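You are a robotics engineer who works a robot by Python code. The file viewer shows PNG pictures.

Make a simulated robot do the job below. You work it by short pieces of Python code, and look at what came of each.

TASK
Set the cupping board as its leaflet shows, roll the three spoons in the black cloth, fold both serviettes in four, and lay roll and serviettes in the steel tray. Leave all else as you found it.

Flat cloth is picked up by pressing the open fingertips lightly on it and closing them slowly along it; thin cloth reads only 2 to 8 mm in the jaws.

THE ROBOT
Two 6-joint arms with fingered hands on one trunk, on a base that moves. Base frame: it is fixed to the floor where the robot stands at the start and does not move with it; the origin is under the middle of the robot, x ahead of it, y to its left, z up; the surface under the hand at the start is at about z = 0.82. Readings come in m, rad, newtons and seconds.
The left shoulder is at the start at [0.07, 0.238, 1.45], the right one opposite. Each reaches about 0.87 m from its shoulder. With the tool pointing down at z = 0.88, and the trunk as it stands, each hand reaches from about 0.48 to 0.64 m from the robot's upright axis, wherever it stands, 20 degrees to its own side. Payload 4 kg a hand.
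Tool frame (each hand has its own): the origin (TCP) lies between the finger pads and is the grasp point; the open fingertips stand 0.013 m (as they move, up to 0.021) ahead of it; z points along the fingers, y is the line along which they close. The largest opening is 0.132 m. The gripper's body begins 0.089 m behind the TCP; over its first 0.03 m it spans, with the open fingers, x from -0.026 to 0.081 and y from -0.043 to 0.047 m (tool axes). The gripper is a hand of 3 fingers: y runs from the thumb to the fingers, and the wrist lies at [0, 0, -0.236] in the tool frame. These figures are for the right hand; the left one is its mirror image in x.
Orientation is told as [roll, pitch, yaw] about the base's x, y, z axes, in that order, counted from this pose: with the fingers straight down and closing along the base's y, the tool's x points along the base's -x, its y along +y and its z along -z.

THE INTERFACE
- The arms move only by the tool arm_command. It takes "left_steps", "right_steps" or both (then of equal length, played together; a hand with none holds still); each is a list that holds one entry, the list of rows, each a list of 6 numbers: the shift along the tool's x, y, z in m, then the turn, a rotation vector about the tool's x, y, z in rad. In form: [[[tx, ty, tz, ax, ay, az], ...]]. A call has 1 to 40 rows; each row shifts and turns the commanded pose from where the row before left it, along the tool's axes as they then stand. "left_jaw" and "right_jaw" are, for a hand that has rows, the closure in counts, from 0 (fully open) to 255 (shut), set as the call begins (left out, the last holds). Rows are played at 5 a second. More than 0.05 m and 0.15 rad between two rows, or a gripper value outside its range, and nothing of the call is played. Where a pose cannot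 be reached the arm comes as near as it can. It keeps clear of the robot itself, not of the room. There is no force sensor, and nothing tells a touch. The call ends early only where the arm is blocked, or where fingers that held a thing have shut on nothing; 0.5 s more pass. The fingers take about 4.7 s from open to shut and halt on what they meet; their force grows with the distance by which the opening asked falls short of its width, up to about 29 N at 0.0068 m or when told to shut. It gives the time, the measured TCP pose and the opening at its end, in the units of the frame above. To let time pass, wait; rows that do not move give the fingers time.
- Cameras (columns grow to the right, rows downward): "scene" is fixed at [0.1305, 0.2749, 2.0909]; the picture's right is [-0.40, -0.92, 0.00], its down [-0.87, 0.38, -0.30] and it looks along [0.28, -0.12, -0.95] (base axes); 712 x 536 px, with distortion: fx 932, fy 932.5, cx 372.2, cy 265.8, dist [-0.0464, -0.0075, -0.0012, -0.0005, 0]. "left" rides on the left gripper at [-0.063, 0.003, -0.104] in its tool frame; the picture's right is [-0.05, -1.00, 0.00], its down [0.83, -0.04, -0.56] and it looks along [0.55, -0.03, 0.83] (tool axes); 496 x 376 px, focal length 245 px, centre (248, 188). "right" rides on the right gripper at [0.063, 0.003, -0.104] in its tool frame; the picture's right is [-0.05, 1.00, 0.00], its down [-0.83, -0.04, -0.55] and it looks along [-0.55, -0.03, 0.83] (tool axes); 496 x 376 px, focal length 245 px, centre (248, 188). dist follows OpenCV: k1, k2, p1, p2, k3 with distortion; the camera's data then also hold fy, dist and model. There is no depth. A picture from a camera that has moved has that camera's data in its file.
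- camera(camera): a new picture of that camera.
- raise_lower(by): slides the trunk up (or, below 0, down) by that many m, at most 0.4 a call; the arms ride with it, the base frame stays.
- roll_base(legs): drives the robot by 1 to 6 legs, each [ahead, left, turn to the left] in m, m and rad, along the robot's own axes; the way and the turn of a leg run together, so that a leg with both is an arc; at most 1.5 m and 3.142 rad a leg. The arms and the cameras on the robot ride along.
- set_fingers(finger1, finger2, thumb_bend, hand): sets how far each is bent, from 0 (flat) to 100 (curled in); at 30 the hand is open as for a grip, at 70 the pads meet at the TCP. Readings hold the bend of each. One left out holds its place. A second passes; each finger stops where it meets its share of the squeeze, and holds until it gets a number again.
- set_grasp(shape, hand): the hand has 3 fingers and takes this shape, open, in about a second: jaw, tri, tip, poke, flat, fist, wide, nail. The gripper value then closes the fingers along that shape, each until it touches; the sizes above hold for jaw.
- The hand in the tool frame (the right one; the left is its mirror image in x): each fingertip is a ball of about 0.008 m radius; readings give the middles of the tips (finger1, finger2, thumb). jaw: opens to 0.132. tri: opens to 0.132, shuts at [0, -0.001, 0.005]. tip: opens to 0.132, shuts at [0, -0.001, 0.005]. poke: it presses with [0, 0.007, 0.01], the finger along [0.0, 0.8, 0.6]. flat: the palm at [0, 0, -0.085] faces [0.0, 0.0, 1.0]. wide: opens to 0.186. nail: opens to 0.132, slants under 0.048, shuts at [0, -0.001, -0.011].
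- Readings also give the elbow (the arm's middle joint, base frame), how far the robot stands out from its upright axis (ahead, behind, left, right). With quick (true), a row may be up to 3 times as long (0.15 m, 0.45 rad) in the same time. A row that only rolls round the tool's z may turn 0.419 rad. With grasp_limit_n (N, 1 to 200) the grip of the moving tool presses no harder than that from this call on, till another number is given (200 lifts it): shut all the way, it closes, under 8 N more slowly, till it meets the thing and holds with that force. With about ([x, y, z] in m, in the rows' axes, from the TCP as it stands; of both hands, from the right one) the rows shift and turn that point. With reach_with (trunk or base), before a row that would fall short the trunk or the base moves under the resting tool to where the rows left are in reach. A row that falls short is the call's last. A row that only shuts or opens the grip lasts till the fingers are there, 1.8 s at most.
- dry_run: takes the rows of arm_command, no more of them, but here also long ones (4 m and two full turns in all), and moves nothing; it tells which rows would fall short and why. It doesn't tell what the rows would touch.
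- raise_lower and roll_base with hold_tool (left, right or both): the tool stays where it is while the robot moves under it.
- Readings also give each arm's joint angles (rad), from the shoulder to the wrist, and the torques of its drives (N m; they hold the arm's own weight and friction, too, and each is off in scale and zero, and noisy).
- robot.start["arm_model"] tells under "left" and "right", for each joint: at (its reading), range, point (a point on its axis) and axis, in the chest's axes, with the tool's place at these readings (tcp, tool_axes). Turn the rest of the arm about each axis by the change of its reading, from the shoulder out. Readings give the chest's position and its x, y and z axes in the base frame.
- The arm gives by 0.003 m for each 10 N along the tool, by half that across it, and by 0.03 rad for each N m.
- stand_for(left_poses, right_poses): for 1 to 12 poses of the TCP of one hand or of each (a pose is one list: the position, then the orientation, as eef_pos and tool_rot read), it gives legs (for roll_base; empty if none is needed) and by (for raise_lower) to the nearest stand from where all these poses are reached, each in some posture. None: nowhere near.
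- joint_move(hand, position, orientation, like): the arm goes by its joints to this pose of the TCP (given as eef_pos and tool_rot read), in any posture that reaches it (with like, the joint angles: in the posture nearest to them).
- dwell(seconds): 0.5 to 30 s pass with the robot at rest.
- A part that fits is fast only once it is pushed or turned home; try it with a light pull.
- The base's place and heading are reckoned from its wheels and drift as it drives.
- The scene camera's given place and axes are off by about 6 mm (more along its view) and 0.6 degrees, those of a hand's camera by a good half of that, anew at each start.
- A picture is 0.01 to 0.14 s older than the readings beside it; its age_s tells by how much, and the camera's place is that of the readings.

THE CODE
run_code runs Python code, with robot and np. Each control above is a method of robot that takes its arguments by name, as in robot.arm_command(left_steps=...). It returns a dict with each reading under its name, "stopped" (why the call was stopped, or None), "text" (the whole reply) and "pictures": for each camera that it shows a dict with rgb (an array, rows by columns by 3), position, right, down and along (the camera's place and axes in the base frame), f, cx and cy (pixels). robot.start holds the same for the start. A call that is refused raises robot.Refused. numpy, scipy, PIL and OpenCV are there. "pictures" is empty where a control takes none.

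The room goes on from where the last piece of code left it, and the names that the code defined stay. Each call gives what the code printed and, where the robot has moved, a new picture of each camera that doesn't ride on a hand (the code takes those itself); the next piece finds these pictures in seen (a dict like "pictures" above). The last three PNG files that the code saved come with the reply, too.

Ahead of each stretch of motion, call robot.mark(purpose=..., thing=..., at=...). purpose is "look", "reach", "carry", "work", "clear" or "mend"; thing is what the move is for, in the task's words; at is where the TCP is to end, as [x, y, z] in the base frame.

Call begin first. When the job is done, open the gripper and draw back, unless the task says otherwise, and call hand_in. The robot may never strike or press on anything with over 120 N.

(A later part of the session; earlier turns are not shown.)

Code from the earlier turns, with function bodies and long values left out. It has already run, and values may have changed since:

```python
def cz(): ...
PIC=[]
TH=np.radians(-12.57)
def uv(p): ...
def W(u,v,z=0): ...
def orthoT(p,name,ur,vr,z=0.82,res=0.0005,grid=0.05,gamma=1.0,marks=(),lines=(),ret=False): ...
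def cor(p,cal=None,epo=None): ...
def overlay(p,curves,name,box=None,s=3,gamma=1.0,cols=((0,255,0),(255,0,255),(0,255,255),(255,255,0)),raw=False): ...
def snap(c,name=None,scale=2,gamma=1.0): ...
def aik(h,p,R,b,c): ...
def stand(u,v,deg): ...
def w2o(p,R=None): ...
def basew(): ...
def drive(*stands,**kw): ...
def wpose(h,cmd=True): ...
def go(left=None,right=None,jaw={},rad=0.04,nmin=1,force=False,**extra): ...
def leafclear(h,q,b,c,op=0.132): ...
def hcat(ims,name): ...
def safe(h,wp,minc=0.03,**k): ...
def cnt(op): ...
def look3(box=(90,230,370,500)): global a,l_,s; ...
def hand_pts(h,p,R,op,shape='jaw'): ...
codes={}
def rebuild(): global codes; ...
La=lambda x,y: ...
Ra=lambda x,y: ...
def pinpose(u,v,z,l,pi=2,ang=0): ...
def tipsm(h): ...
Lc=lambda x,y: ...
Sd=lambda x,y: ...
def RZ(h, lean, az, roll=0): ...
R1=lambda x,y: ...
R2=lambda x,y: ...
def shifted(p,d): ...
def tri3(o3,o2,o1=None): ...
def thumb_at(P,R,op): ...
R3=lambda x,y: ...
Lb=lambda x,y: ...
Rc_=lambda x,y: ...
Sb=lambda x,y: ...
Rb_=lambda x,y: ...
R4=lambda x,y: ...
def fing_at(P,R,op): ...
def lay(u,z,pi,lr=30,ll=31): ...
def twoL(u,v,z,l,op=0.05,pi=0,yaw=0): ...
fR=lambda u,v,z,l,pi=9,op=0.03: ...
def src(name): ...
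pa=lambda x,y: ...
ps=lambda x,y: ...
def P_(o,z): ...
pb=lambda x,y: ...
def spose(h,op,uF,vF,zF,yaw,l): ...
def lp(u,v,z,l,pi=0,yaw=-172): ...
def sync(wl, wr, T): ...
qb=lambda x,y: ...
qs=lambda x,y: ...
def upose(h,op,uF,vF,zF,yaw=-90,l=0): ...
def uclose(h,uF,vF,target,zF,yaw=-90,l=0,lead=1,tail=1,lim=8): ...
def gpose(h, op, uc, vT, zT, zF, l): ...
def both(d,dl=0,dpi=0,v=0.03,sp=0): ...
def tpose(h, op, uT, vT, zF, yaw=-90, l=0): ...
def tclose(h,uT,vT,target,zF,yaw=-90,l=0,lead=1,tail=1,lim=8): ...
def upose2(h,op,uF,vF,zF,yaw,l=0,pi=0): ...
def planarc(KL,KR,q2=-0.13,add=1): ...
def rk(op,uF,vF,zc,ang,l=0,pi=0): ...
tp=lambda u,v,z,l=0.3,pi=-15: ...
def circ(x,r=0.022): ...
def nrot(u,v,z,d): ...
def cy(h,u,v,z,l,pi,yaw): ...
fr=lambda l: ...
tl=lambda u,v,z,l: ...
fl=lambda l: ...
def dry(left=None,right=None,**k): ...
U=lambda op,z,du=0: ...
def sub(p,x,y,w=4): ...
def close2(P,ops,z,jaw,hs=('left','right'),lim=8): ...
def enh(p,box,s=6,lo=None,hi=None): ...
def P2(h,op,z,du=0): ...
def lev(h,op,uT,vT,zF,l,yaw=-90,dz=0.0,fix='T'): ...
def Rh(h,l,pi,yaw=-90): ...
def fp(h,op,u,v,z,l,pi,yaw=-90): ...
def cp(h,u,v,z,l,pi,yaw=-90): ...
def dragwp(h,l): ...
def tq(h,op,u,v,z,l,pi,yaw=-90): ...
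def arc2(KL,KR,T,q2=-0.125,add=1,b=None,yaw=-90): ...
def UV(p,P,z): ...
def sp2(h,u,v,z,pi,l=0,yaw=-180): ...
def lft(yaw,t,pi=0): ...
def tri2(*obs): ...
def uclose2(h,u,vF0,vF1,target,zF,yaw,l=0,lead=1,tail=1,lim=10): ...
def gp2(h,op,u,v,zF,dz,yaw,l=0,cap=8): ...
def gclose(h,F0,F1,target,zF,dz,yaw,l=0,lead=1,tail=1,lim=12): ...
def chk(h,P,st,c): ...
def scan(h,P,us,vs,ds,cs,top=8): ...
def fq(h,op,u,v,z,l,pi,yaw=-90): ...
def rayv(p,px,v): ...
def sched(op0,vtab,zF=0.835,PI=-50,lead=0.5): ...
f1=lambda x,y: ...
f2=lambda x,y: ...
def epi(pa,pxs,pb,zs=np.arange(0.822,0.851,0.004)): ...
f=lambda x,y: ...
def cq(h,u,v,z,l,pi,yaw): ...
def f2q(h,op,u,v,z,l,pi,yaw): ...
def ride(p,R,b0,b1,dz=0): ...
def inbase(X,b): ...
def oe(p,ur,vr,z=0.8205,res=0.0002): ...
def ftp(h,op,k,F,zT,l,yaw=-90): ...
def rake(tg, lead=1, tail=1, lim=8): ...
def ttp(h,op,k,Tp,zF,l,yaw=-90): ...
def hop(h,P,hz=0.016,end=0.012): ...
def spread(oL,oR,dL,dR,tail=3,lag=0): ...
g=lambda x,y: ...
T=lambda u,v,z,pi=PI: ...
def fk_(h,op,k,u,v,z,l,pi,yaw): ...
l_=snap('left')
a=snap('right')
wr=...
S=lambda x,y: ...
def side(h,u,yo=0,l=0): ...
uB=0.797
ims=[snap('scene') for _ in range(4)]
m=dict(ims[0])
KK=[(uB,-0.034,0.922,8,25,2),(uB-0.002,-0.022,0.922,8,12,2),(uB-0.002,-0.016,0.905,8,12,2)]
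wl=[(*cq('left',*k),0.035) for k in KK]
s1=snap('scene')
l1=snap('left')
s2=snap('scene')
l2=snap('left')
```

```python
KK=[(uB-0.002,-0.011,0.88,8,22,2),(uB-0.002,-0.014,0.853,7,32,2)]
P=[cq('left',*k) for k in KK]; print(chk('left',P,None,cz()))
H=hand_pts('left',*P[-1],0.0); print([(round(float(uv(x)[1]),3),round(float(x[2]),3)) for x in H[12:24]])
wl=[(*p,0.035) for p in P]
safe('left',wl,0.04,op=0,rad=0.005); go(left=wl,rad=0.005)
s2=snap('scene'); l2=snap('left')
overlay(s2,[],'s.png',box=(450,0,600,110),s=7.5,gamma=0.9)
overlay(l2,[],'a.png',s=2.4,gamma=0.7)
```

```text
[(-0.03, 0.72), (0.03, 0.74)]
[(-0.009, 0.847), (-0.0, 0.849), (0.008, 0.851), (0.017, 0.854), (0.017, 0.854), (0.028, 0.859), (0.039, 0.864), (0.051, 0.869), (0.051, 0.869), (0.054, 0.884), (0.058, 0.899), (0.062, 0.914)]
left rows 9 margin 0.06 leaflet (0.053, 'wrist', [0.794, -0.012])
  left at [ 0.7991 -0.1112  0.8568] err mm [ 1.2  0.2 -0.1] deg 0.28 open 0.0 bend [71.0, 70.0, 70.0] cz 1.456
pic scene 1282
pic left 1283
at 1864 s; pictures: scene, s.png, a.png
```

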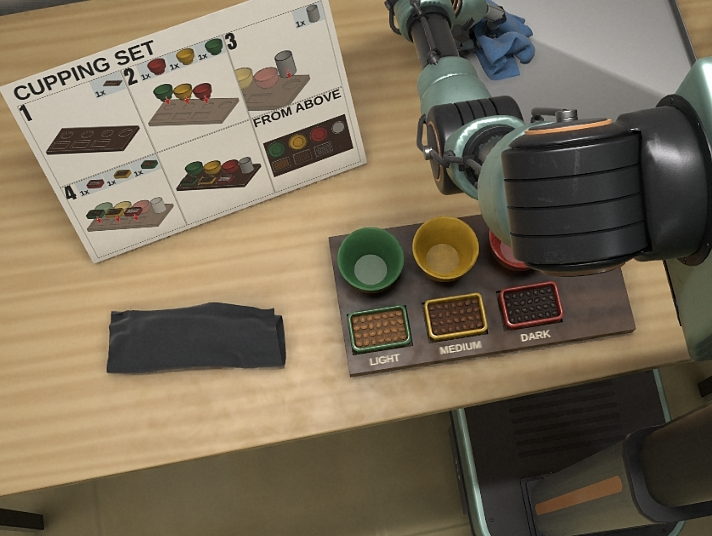

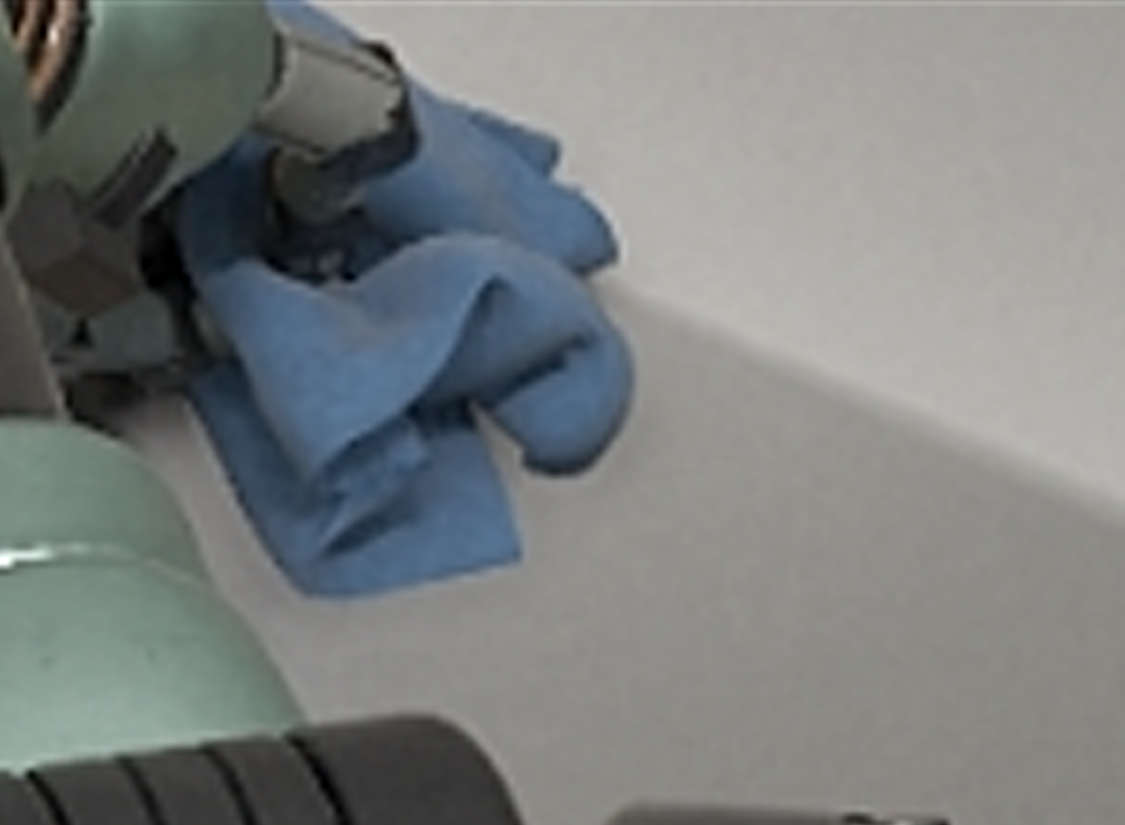

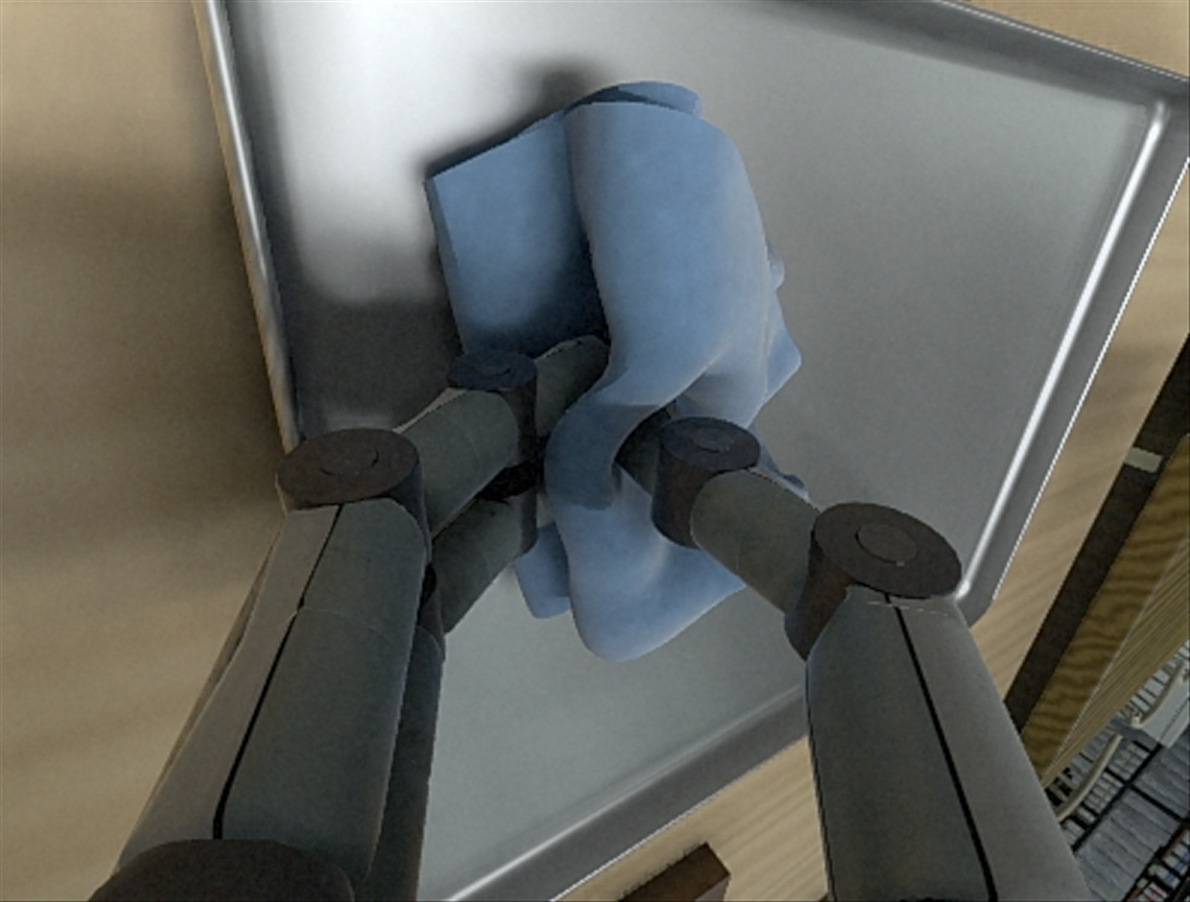

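```python
stL=stand(0.225,-0.146,-14)
robot.mark(purpose='mend',thing='blue serviette (lay it again with a longer draw)',at=[float(x) for x in w2o(W(uB,-0.015,0.853))])
KK=[(uB,-0.025,0.90,8,25,2),(uB,-0.05,0.975,8,24,2)]
wl=[(*cq('left',*k),0.07) for k in KK]
K2=[(uB,-0.14,0.962,7,10,2),(uB,-0.135,0.945,7,10,2),(uB,-0.11,0.928,7,13,2),(uB,-0.075,0.903,7,19,2),(uB,-0.042,0.876,7,26,2),(uB,-0.015,0.853,7,32,2)]
print(chk('left',[w[:2] for w in wl],None,cz()),chk('left',[cq('left',*k) for k in K2],(0.225,-0.146,-14),cz()))
safe('left',wl,0.04,op=0,rad=0.01); go(left=wl,rad=0.01)
drive(stL,hold_tool='left')
look3((440,0,680,160))
orthoT(cor(l_),'b.png',(0.55,0.95),(-0.38,0.10),z=0.843,res=0.0006,grid=0.02,gamma=0.9)
```

```text
[(-0.04, 0.67), (-0.11, 0.45)] [(-0.16, 0.42), (-0.14, 0.46), (-0.05, 0.52), (0.09, 0.62), (0.21, 0.75), (0.29, 0.85)]
left rows 10 margin 0.06 leaflet (0.062, 'wrist', [0.795, -0.014])
  left at [ 0.7948 -0.1483  0.9785] err mm [ 0.2 -0.4 -0.7] deg 0.05 open 0.0 bend [71.0, 70.0, 70.0] cz 1.456
legs [[-0.004 -0.003 -0.243]] stopped None now [ 0.22   -0.1459] deg -13.7 ep 56 t 1869.1
pic right 1284
pic left 1285
pic scene 1286
at 1869 s; pictures: scene, a.png, s.png, b.png
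```

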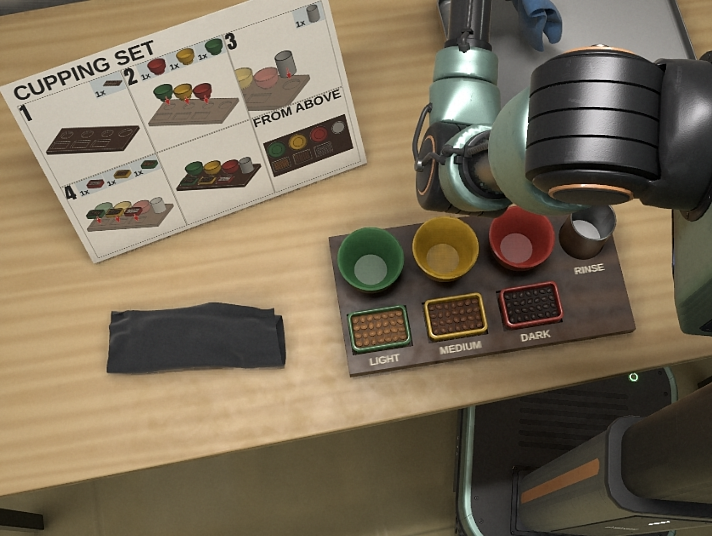

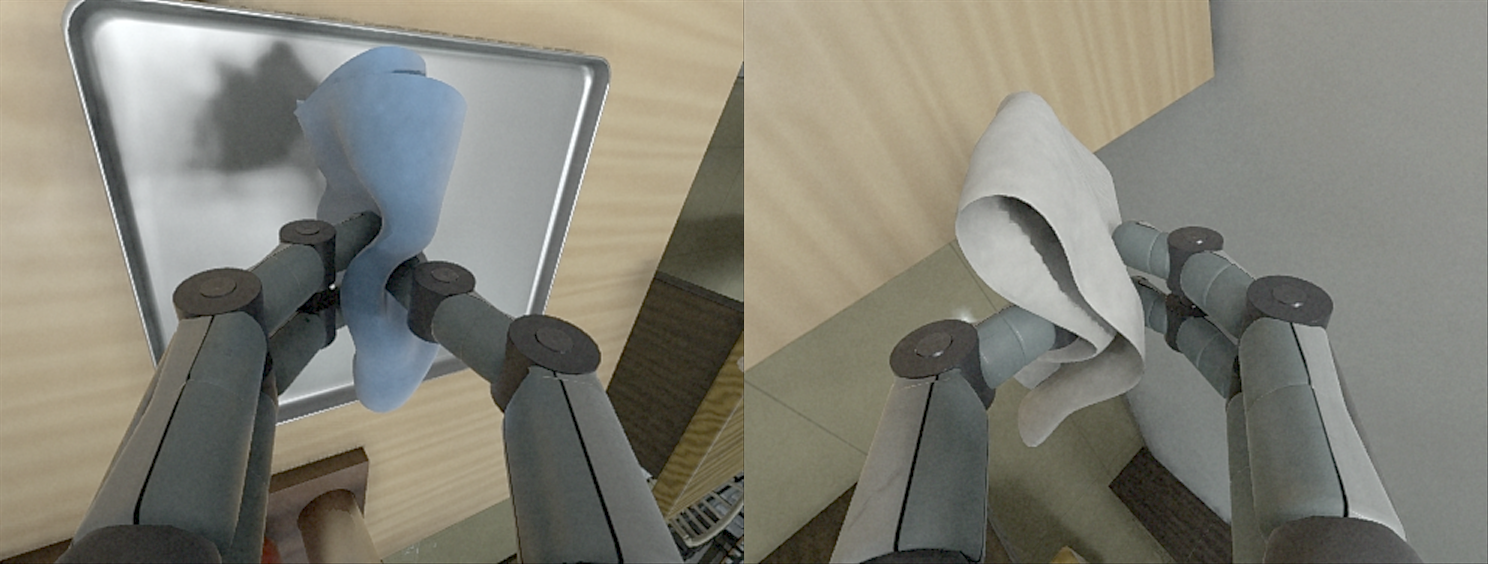

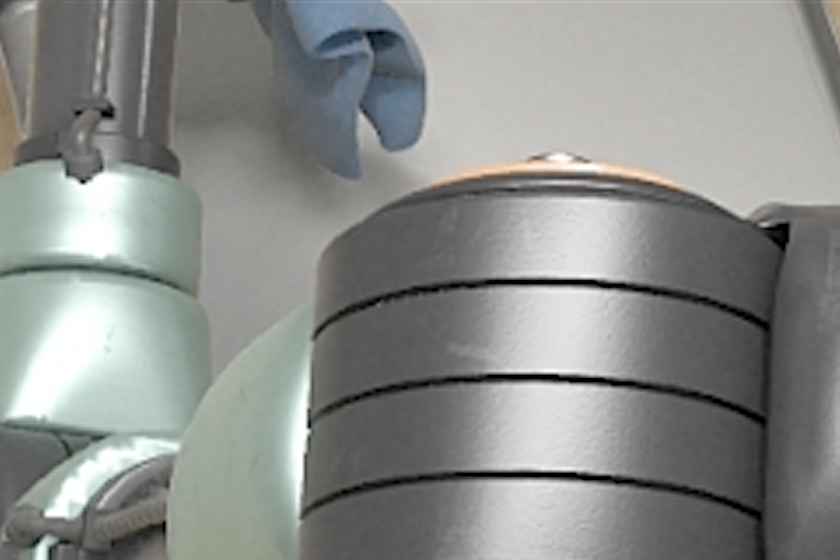

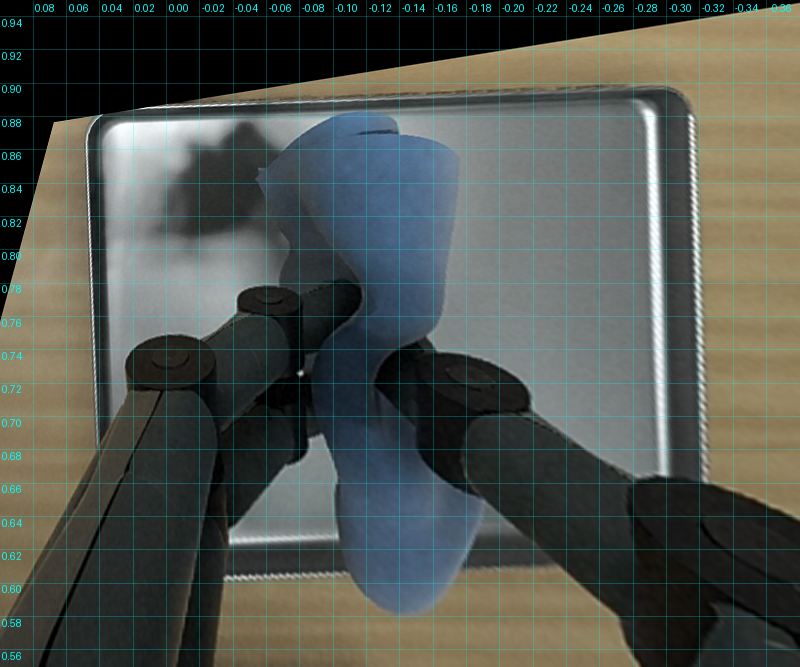

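```python
uB=0.80
robot.mark(purpose='carry',thing='blue serviette',at=[float(x) for x in w2o(W(uB,-0.008,0.853))])
K2=[(uB,-0.138,0.965,7,13,2),(uB,-0.135,0.944,7,12,2),(uB,-0.105,0.927,7,13,2),(uB,-0.068,0.903,7,19,2)]
print(chk('left',[cq('left',*k) for k in K2],None,cz()))
wl=[(*cq('left',*k),v) for k,v in zip(K2,(0.08,0.04,0.05,0.05))]
safe('left',wl,0.04,op=0,rad=0.006); go(left=wl,rad=0.006)
s1=snap('scene'); l1=snap('left')
overlay(s1,[],'s.png',box=(470,0,620,90),s=7.5,gamma=0.9)
overlay(l1,[],'a.png',s=2.4,gamma=0.7)
```

```text
[(-0.12, 0.43), (-0.12, 0.49), (-0.04, 0.53), (0.1, 0.63)]
left rows 16 margin 0.05 leaflet (0.158, 'wrist', [0.799, -0.067])
  left at [ 0.7948 -0.1661  0.9076] err mm [-0.2  0.4  0.3] deg 0.38 open 0.0 bend [71.0, 70.0, 70.0] cz 1.4559
pic scene 1287
pic left 1288
at 1873 s; pictures: scene, s.png, a.png
```

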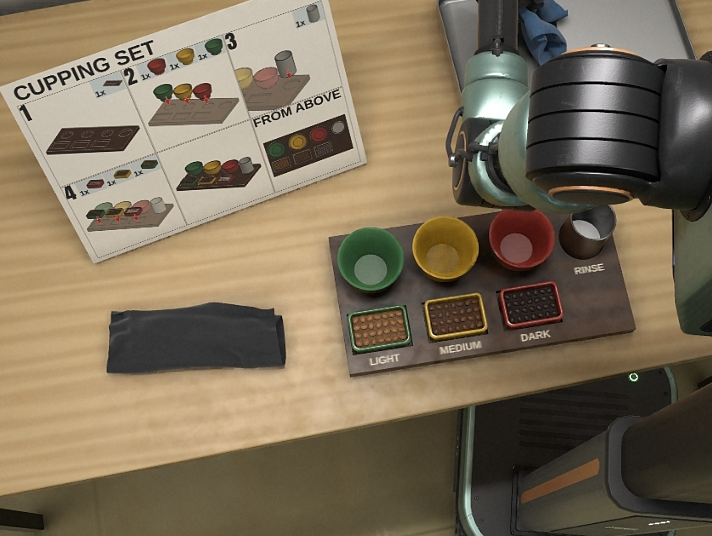

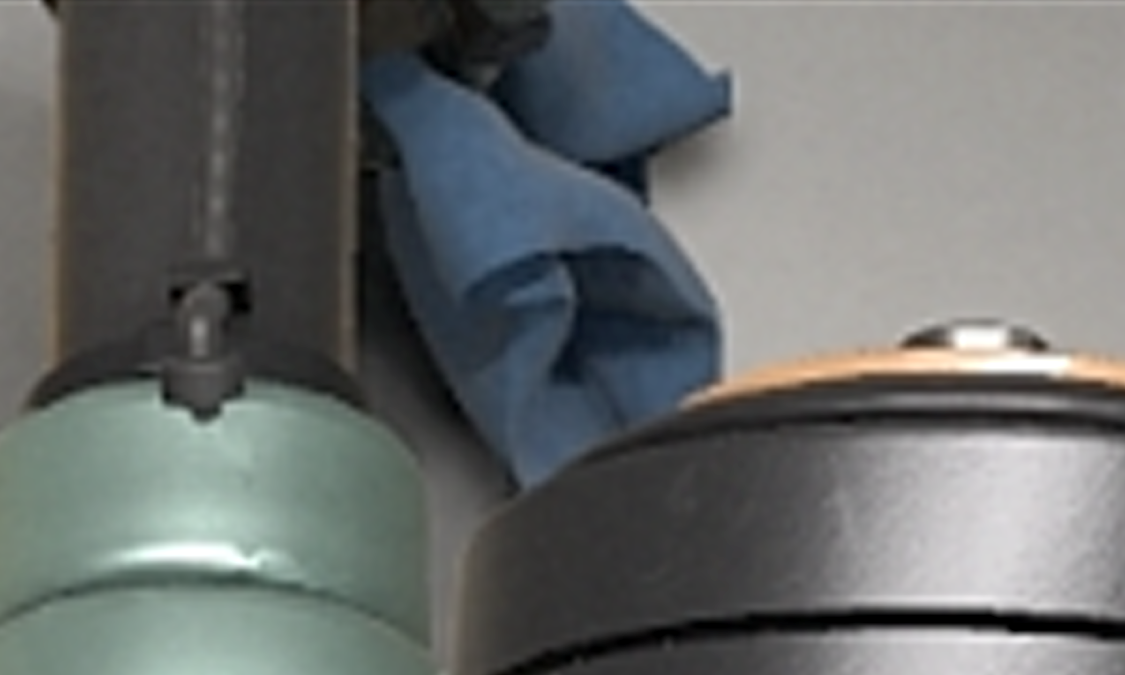

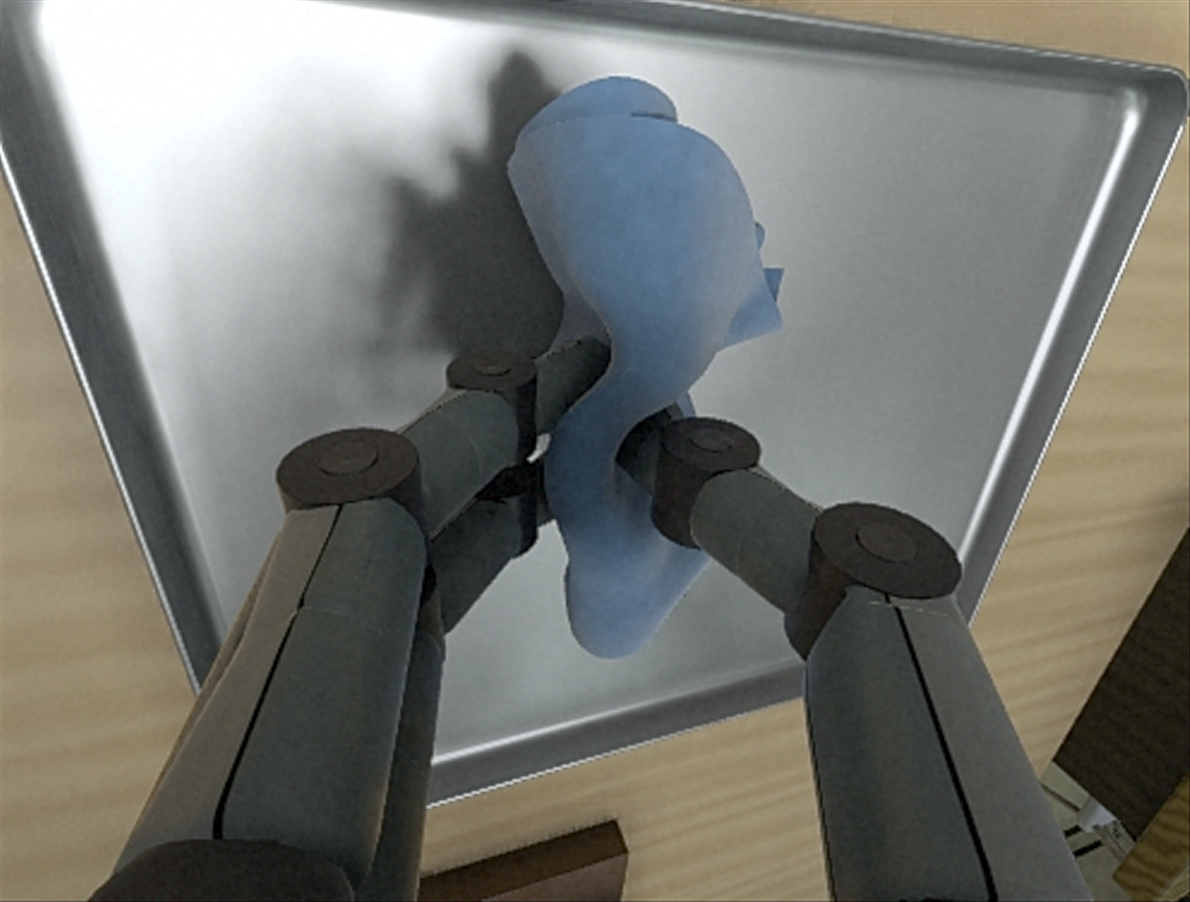

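```python
K2=[(uB,-0.036,0.878,7,25,2),(uB,-0.008,0.854,7,31,2)]
wl=[(*cq('left',*k),0.045) for k in K2]
safe('left',wl,0.04,op=0,rad=0.006); go(left=wl,rad=0.006)
s1=snap('scene'); l1=snap('left')
overlay(s1,[],'s.png',box=(450,0,600,100),s=7.5,gamma=0.9)
overlay(l1,[],'a.png',s=2.4,gamma=0.7)
```

```text
left rows 9 margin 0.30 leaflet (0.048, 'wrist', [0.799, -0.006])
  left at [ 0.804  -0.106   0.8575] err mm [ 0.3  0.3 -0.4] deg 0.11 open 0.0 bend [71.0, 70.0, 70.0] cz 1.4559
pic scene 1289
pic left 1290
at 1876 s; pictures: scene, s.png, a.png
```

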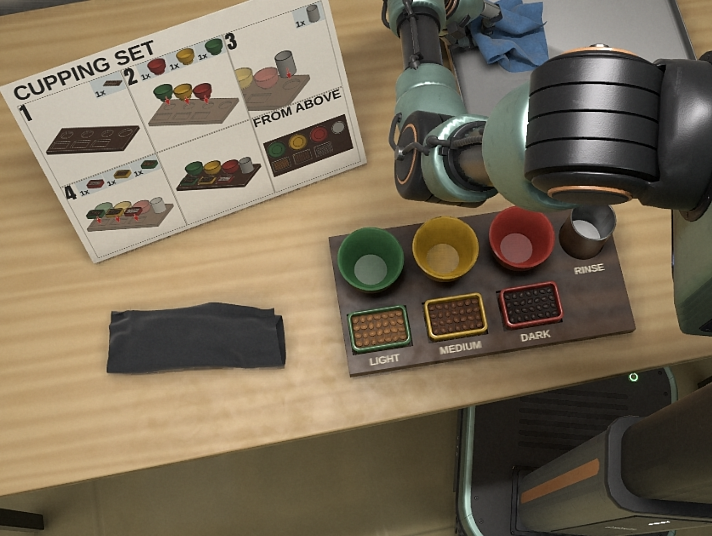

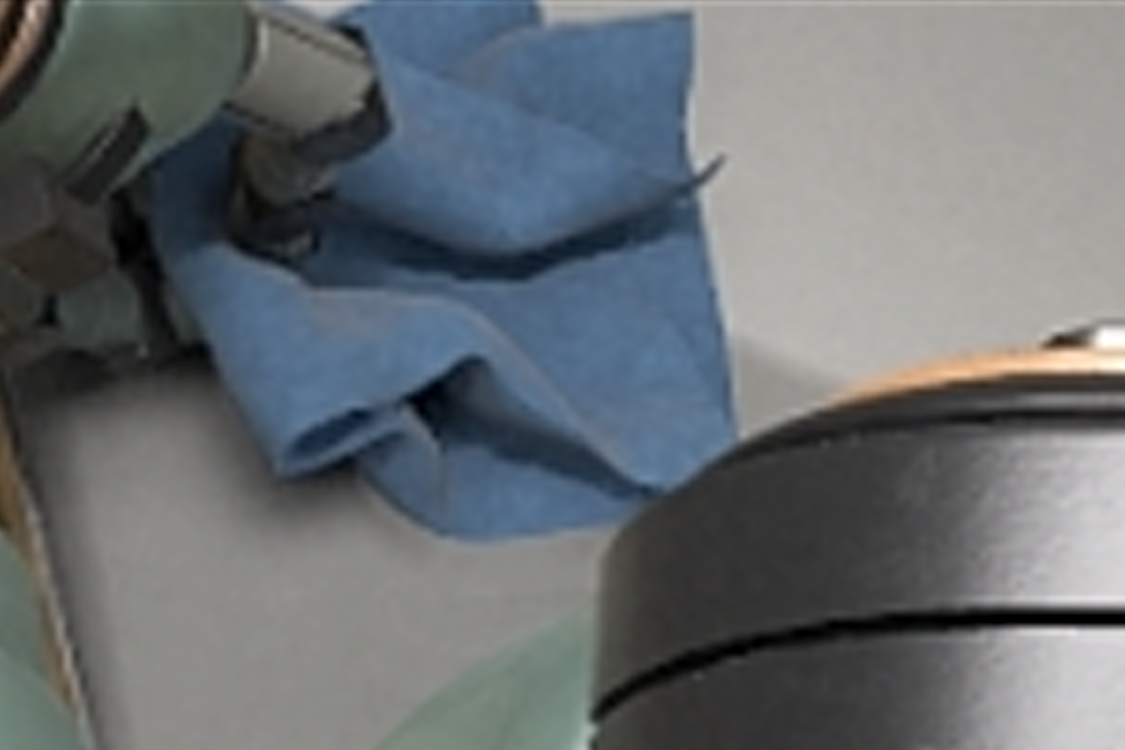

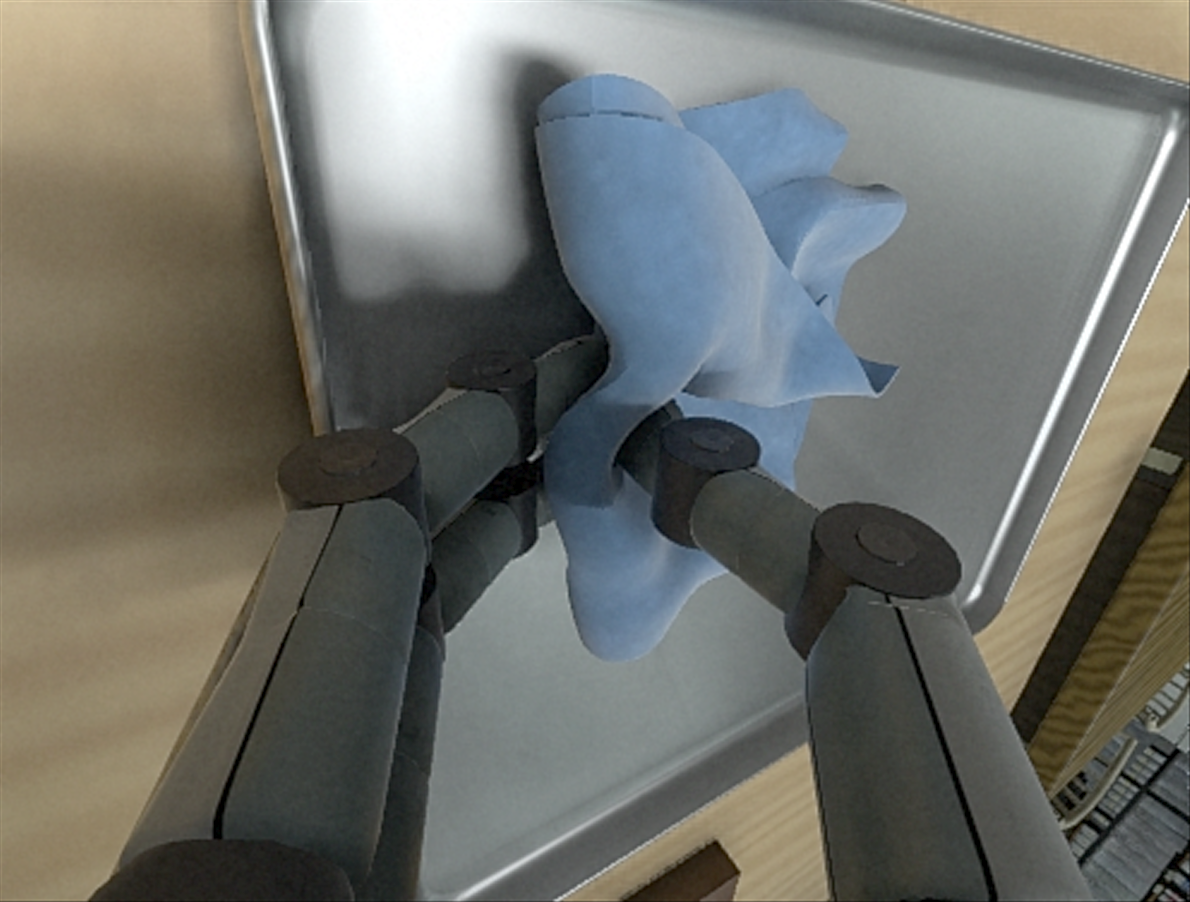

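```python
robot.mark(purpose='clear',thing='blue serviette',at=[float(x) for x in w2o(W(uB,0.0,0.92))])
go(left=[(*cq('left',uB,0.0,0.855,7,26,2),0.01)],jaw={'left':cnt(0.022)},nmin=5)
l1=snap('left')
KK=[(uB,0.02,0.860,7,14,2),(uB,0.038,0.868,7,6,2),(uB-0.005,0.02,0.915,6,4,2),(uB-0.01,-0.04,0.925,5,6,2)]
P=[cq('left',*k) for k in KK]; print(chk('left',P,None,cz()),[round(float(hand_pts('left',*p,0.022)[:,2].min()),3) for p in P])
wl=[(*p,v) for p,v in zip(P,(0.03,0.03,0.07,0.08))]
safe('left',wl,0.04,op=0.022,rad=0.006); go(left=wl,rad=0.006)
s1=snap('scene'); l2=snap('left')
hcat([overlay(k,[],None,s=1.55,gamma=0.7) for k in (l1,l2)],'a.png')
orthoT(cor(l2),'s.png',(0.68,0.91),(-0.18,0.07),z=0.828,res=0.0003,grid=0.02,gamma=0.8)
```

```text
left at [ 0.8048 -0.0987  0.8585] err mm [ 0.   0.  -0.6] deg 0.08 open 0.0242 bend [63.0, 63.0, 63.0] cz 1.4559
pic left 1291
[(0.24, 0.73), (0.21, 0.66), (0.17, 0.47), (0.05, 0.43)] [0.854, 0.864, 0.912, 0.922]
left rows 15 margin 0.22 leaflet (0.064, 'wrist', [0.799, 0.005])
  left at [ 0.7887 -0.1387  0.9301] err mm [-0.4 -0.3  0.5] deg 0.29 open 0.0242 bend [63.0, 63.0, 63.0] cz 1.4559
pic scene 1292
pic left 1293
at 1880 s; pictures: scene, a.png, s.png
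```

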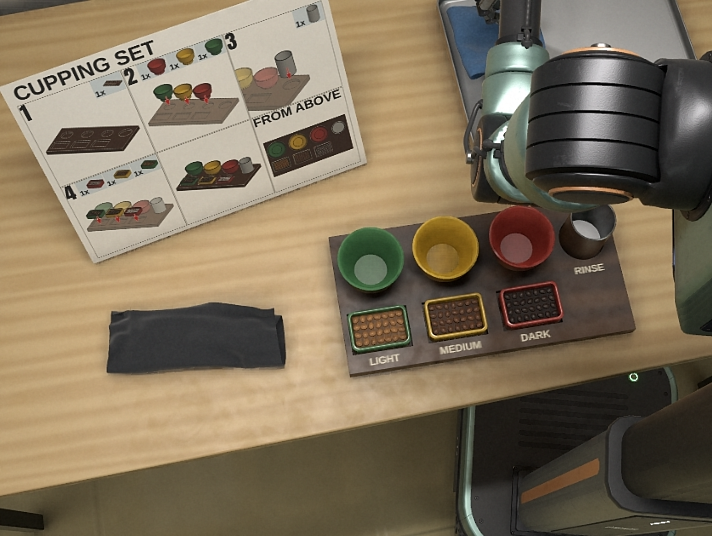

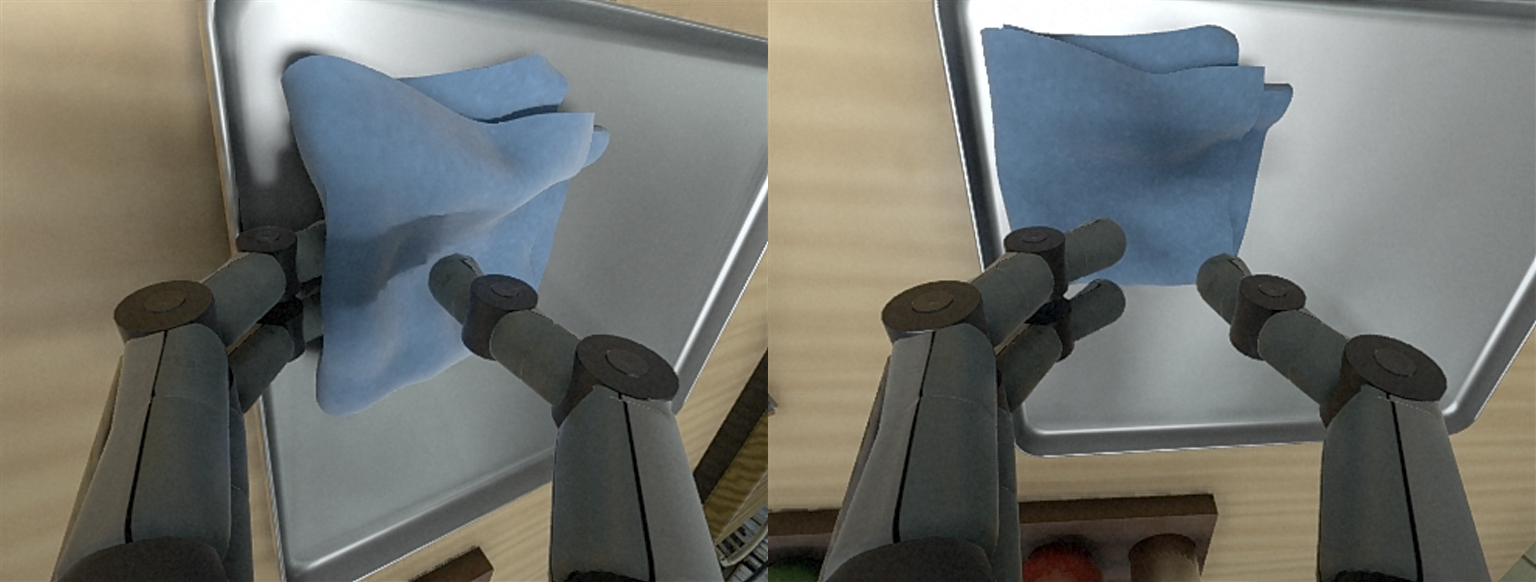

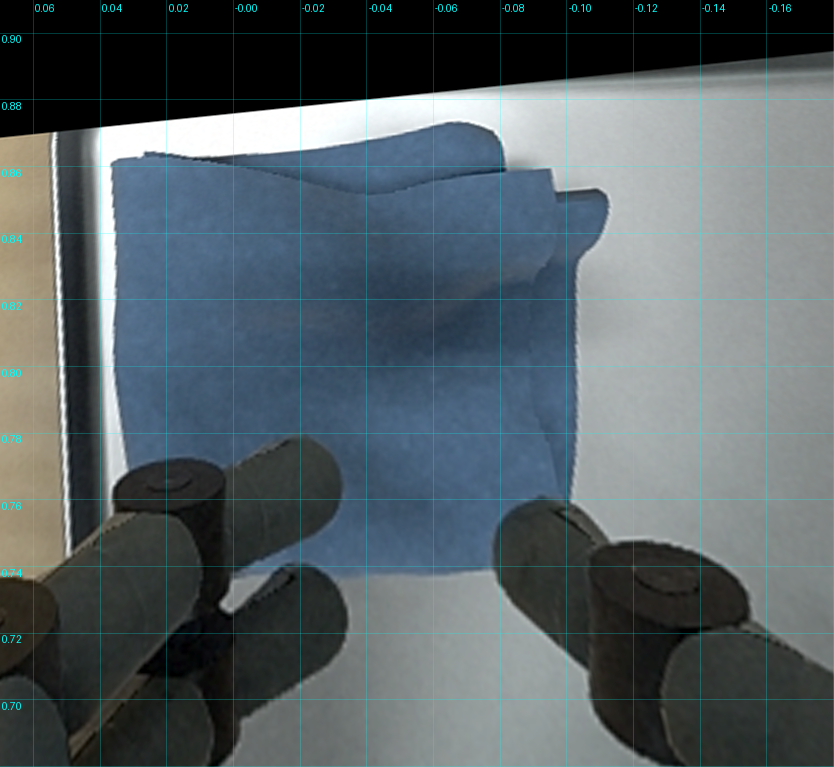

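```python
ims=[snap('left') for _ in range(3)]
m=dict(ims[0]); m['rgb']=np.mean([k['rgb'].astype(float) for k in ims],0).astype(np.uint8)
hcat([overlay(m,[],None,box=(250,0,360,110),s=6.8,gamma=0.6),overlay(l1,[],None,box=(300,20,410,130),s=6.8,gamma=0.6)],'a.png')
print(tri2((l1,(594/1.55,113/1.55)),(l2,((1264-768)/1.55,67/1.55))),tri2((l1,(607/1.55,133/1.55)),(l2,((1291-768)/1.55,88/1.55))),tri2((l1,(533/1.55,55/1.55)),(l2,((1213-768)/1.55,26/1.55))))
```

```text
pic left 1294
pic left 1295
pic left 1296
((0.8572, -0.0899, 0.8417), [1.2, 1.2]) ((0.8502, -0.1065, 0.8382), [1.1, 1.1]) ((0.8738, -0.0677, 0.8248), [0.3, 0.3])
at 1880 s; pictures: a.png
```

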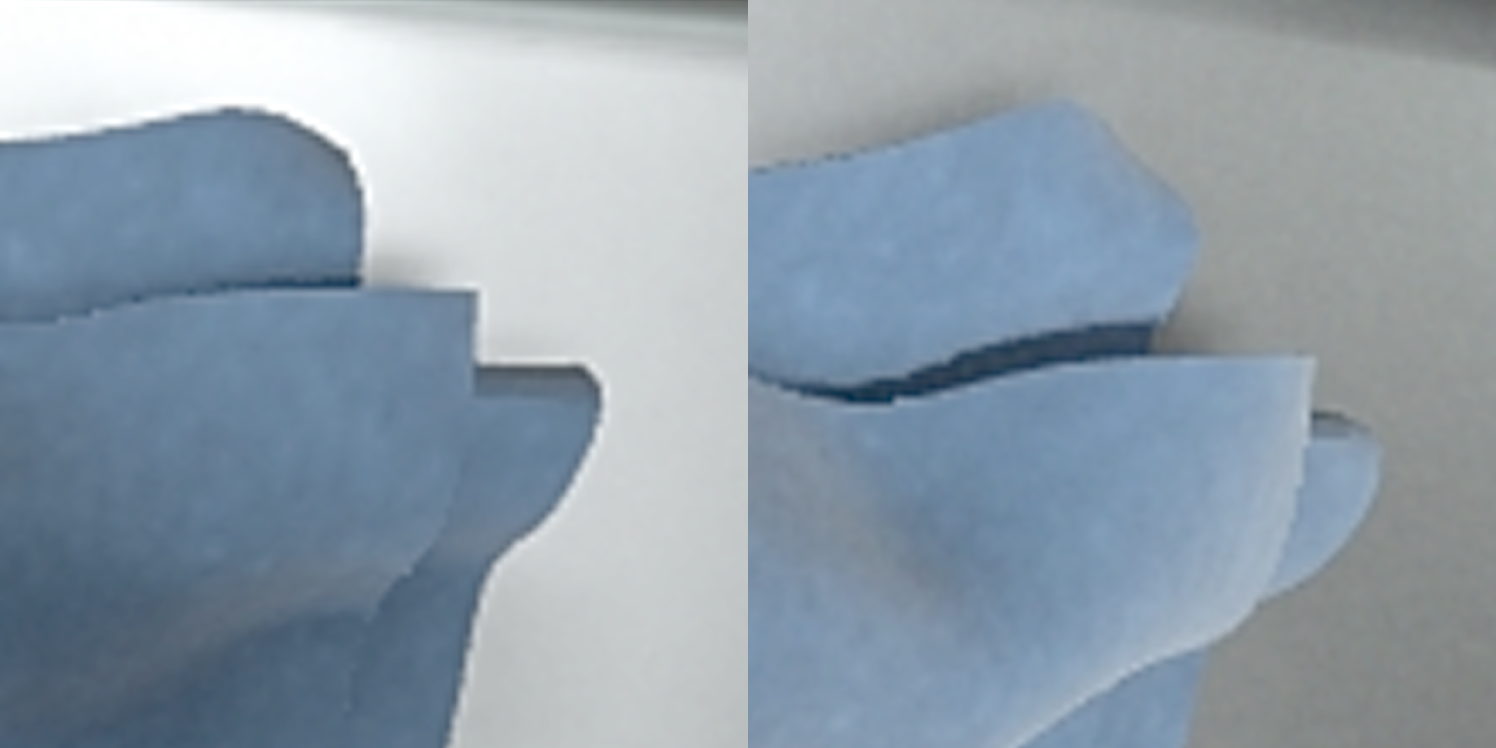

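```python
stR=stand(0.222,-0.135,14)
b=basew(); c_,s_=np.cos(b[2]-TH),np.sin(b[2]-TH); ub,vb=uv(b)
PL=cq('left',ub+0.42*c_-0.21*s_,vb+0.42*s_+0.21*c_,1.03,3,-35,-100)
print(chk('left',[PL],None,cz()))
for t in np.linspace(0,1,4):
    bb=b*(1-t)+np.array(stR)*t; P=ride(*PL,b,bb); print(uv(P[0]).round(3),leafclear('left',aik('left',*P,bb,cz()),bb,cz(),0.05))
wl=[(*cq('left',0.75,-0.035,0.985,8,-5,-35),0.12),(*PL,0.13)]
safe('left',wl,0.04,op=0.04,rad=0.03); go(left=wl,rad=0.03,jaw={'left':cnt(0.04)})
robot.mark(purpose='carry',thing='white serviette',at=[float(x) for x in w2o(W(0.80,-0.272,0.854))])
drive(stR)
KK=[(0.775,-0.22,1.03,12,-18,-125),(0.80,-0.165,0.99,9,12,-178)]
K2=[(0.80,-0.148,0.962,7,13,-178),(0.80,-0.15,0.941,7,12,-178),(0.80,-0.272,0.854,7,31,-178)]
print(chk('right',[cq('right',*k) for k in KK+K2],None,cz()))
wr=[(*cq('right',*k),0.08) for k in KK]
safe('right',wr,0.04,op=0,rad=0.02); go(right=wr,rad=0.02)
look3((440,0,712,180))
orthoT(cor(a),'b.png',(0.55,0.95),(-0.38,0.10),z=0.843,res=0.0006,grid=0.02,gamma=0.9)
```

```text
[(-0.19, 0.21)]
[ 0.675 -0.041] (0.231, 'hand')
[0.653 0.034] (0.162, 'f1')
[0.62  0.105] (0.109, 'f1')
[0.576 0.17 ] (0.106, 'f1')
left rows 17 margin -0.03 leaflet (0.167, 'f1', [0.774, -0.038])
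Traceback (most recent call last):
  File "code803", line 8, in <module>
    safe('left',wl,0.04,op=0.04,rad=0.03); go(left=wl,rad=0.03,jaw={'left':cnt(0.04)})
    ~~~~^^^^^^^^^^^^^^^^^^^^^^^^^^^^^^^^^
  File "code90", line 21, in safe
    print(h,'rows',len(seq),'margin %.2f'%mg,'leaflet',min(cl)); assert min(cl)[0]>=minc and mg>0
                                                                        ^^^^^^^^^^^^^^^^^^^^^^^^^
AssertionError
at 1880 s; pictures: none, as the robot has not moved
```

```python
rebuild()
ks=list(codes.keys())
print(ks[-6:])
for k in ks[-3:]:
    print('-----',k); print(codes[k][:3000])
```

```text
[799, 800, 801, 802, 803, 804]
----- 802
ims=[snap('left') for _ in range(3)]
m=dict(ims[0]); m['rgb']=np.mean([k['rgb'].astype(float) for k in ims],0).astype(np.uint8)
hcat([overlay(m,[],None,box=(250,0,360,110),s=6.8,gamma=0.6),overlay(l1,[],None,box=(300,20,410,130),s=6.8,gamma=0.6)],'a.png')
print(tri2((l1,(594/1.55,113/1.55)),(l2,((1264-768)/1.55,67/1.55))),tri2((l1,(607/1.55,133/1.55)),(l2,((1291-768)/1.55,88/1.55))),tri2((l1,(533/1.55,55/1.55)),(l2,((1213-768)/1.55,26/1.55))))
----- 803
stR=stand(0.222,-0.135,14)
b=basew(); c_,s_=np.cos(b[2]-TH),np.sin(b[2]-TH); ub,vb=uv(b)
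PL=cq('left',ub+0.42*c_-0.21*s_,vb+0.42*s_+0.21*c_,1.03,3,-35,-100)
print(chk('left',[PL],None,cz()))
for t in np.linspace(0,1,4):
    bb=b*(1-t)+np.array(stR)*t; P=ride(*PL,b,bb); print(uv(P[0]).round(3),leafclear('left',aik('left',*P,bb,cz()),bb,cz(),0.05))
wl=[(*cq('left',0.75,-0.035,0.985,8,-5,-35),0.12),(*PL,0.13)]
safe('left',wl,0.04,op=0.04,rad=0.03); go(left=wl,rad=0.03,jaw={'left':cnt(0.04)})
robot.mark(purpose='carry',thing='white serviette',at=[float(x) for x in w2o(W(0.80,-0.272,0.854))])
drive(stR)
KK=[(0.775,-0.22,1.03,12,-18,-125),(0.80,-0.165,0.99,9,12,-178)]
K2=[(0.80,-0.148,0.962,7,13,-178),(0.80,-0.15,0.941,7,12,-178),(0.80,-0.272,0.854,7,31,-178)]
print(chk('right',[cq('right',*k) for k in KK+K2],None,cz()))
wr=[(*cq('right',*k),0.08) for k in KK]
safe('right',wr,0.04,op=0,rad=0.02); go(right=wr,rad=0.02)
look3((440,0,712,180))
orthoT(cor(a),'b.png',(0.55,0.95),(-0.38,0.10),z=0.843,res=0.0006,grid=0.02,gamma=0.9)
----- 804
import datetime
print(datetime.datetime.now(datetime.timezone.utc))
rebuild()
ks=list(codes.keys())
print(ks[-6:])
for k in ks[-3:]:
    print('-----',k); print(codes[k][:3000])
at 1880 s; pictures: none, as the robot has not moved
```

```python
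for n in ['go','run','safe','sync','chk','cq','cp','fq','Rh','drive','stand','ride','lift','look3','cnt','leafclear','aik','margin']:
    try:
        src(n); print()
    except Exception as e: print(n,e)
```

```text
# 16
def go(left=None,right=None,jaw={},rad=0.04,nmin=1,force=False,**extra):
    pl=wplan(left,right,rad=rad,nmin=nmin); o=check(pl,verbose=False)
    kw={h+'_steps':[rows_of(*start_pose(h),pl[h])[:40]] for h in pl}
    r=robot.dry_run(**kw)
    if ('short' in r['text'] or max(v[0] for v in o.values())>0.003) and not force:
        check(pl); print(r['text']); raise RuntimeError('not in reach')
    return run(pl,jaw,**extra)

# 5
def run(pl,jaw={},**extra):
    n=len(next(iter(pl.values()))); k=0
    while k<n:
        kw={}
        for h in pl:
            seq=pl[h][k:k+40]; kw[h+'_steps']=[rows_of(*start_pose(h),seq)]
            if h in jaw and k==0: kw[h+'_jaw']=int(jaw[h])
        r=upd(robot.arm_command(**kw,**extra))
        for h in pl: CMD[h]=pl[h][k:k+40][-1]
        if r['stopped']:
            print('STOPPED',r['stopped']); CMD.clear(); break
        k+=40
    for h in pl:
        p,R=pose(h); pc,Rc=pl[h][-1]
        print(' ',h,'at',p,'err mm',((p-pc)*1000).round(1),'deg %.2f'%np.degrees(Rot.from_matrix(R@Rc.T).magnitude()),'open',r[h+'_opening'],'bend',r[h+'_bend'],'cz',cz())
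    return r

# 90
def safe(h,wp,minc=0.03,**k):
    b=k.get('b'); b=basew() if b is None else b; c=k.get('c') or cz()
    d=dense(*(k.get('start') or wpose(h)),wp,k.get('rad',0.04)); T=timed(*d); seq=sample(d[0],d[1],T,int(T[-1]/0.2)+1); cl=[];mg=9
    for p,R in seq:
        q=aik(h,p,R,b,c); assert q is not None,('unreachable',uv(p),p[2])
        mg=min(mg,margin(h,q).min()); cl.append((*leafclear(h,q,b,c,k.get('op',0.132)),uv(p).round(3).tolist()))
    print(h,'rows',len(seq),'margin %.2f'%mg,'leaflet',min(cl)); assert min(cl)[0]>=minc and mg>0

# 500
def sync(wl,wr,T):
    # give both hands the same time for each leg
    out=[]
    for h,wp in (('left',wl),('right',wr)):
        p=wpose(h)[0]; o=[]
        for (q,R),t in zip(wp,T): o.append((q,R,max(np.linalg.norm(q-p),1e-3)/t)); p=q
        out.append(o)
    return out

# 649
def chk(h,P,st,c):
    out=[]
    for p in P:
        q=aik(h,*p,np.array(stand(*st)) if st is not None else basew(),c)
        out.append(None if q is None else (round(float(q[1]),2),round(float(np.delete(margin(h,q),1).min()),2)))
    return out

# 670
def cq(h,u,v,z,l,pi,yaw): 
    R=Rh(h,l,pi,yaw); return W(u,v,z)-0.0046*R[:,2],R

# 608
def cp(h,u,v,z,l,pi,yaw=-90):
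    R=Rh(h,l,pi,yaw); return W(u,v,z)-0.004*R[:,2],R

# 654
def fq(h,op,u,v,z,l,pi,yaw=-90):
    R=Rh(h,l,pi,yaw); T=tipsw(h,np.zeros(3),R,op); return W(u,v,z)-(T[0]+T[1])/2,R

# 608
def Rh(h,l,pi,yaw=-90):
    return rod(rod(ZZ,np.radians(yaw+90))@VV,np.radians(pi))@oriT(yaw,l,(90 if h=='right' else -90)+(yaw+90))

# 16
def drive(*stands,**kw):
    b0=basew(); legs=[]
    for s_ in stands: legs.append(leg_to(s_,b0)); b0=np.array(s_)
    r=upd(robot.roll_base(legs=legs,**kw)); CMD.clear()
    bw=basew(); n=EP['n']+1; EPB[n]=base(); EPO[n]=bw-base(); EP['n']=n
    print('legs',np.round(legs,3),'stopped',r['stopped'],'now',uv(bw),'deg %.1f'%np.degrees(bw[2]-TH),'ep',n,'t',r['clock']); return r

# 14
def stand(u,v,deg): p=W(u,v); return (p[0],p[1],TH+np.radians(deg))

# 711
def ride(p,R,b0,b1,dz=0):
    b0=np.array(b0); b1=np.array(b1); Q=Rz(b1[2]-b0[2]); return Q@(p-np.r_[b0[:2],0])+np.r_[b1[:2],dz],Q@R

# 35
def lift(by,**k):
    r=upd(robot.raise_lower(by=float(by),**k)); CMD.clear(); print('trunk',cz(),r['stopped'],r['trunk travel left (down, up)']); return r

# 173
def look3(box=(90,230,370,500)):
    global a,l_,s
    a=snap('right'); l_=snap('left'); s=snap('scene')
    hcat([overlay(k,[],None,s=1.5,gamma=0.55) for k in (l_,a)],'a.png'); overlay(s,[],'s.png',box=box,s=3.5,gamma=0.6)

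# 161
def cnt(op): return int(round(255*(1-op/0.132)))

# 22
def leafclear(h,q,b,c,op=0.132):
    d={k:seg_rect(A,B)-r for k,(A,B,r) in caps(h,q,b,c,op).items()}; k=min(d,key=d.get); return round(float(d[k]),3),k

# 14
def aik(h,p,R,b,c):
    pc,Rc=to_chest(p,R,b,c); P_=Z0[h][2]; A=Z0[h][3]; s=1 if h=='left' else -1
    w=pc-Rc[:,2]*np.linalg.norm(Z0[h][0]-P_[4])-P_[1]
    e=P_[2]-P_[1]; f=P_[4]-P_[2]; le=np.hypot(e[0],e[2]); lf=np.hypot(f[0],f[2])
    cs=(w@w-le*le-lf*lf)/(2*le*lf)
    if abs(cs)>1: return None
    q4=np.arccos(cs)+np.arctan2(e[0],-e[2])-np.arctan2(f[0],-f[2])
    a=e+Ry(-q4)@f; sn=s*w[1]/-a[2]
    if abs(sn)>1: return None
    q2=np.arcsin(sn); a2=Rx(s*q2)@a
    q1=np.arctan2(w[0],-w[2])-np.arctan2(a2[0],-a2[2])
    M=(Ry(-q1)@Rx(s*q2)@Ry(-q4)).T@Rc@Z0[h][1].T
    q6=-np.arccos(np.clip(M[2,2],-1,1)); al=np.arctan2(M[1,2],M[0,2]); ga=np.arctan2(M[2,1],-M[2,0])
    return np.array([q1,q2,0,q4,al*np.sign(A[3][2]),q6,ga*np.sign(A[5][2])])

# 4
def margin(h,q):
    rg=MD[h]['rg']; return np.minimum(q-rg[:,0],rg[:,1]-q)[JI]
at 1880 s; pictures: none, as the robot has not moved
```

```python
look3((0,0,712,536))
print(wpose('left'),wpose('right'),basew(),cz())
```

```text
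pic right 1297
pic left 1298
pic scene 1299
(array([ 0.7621, -0.2104,  0.9296]), array([[-0.981 ,  0.1824,  0.0666],
       [ 0.1738,  0.9776, -0.1184],
       [-0.0867, -0.1045, -0.9907]])) (array([ 0.5079, -0.6187,  1.0583]), array([[ 0.4121,  0.6647,  0.6231],
       [ 0.9103, -0.3304, -0.2495],
       [ 0.04  ,  0.6701, -0.7412]])) [ 0.183  -0.1904 -0.4589] 1.4559
at 1880 s; pictures: a.png
```

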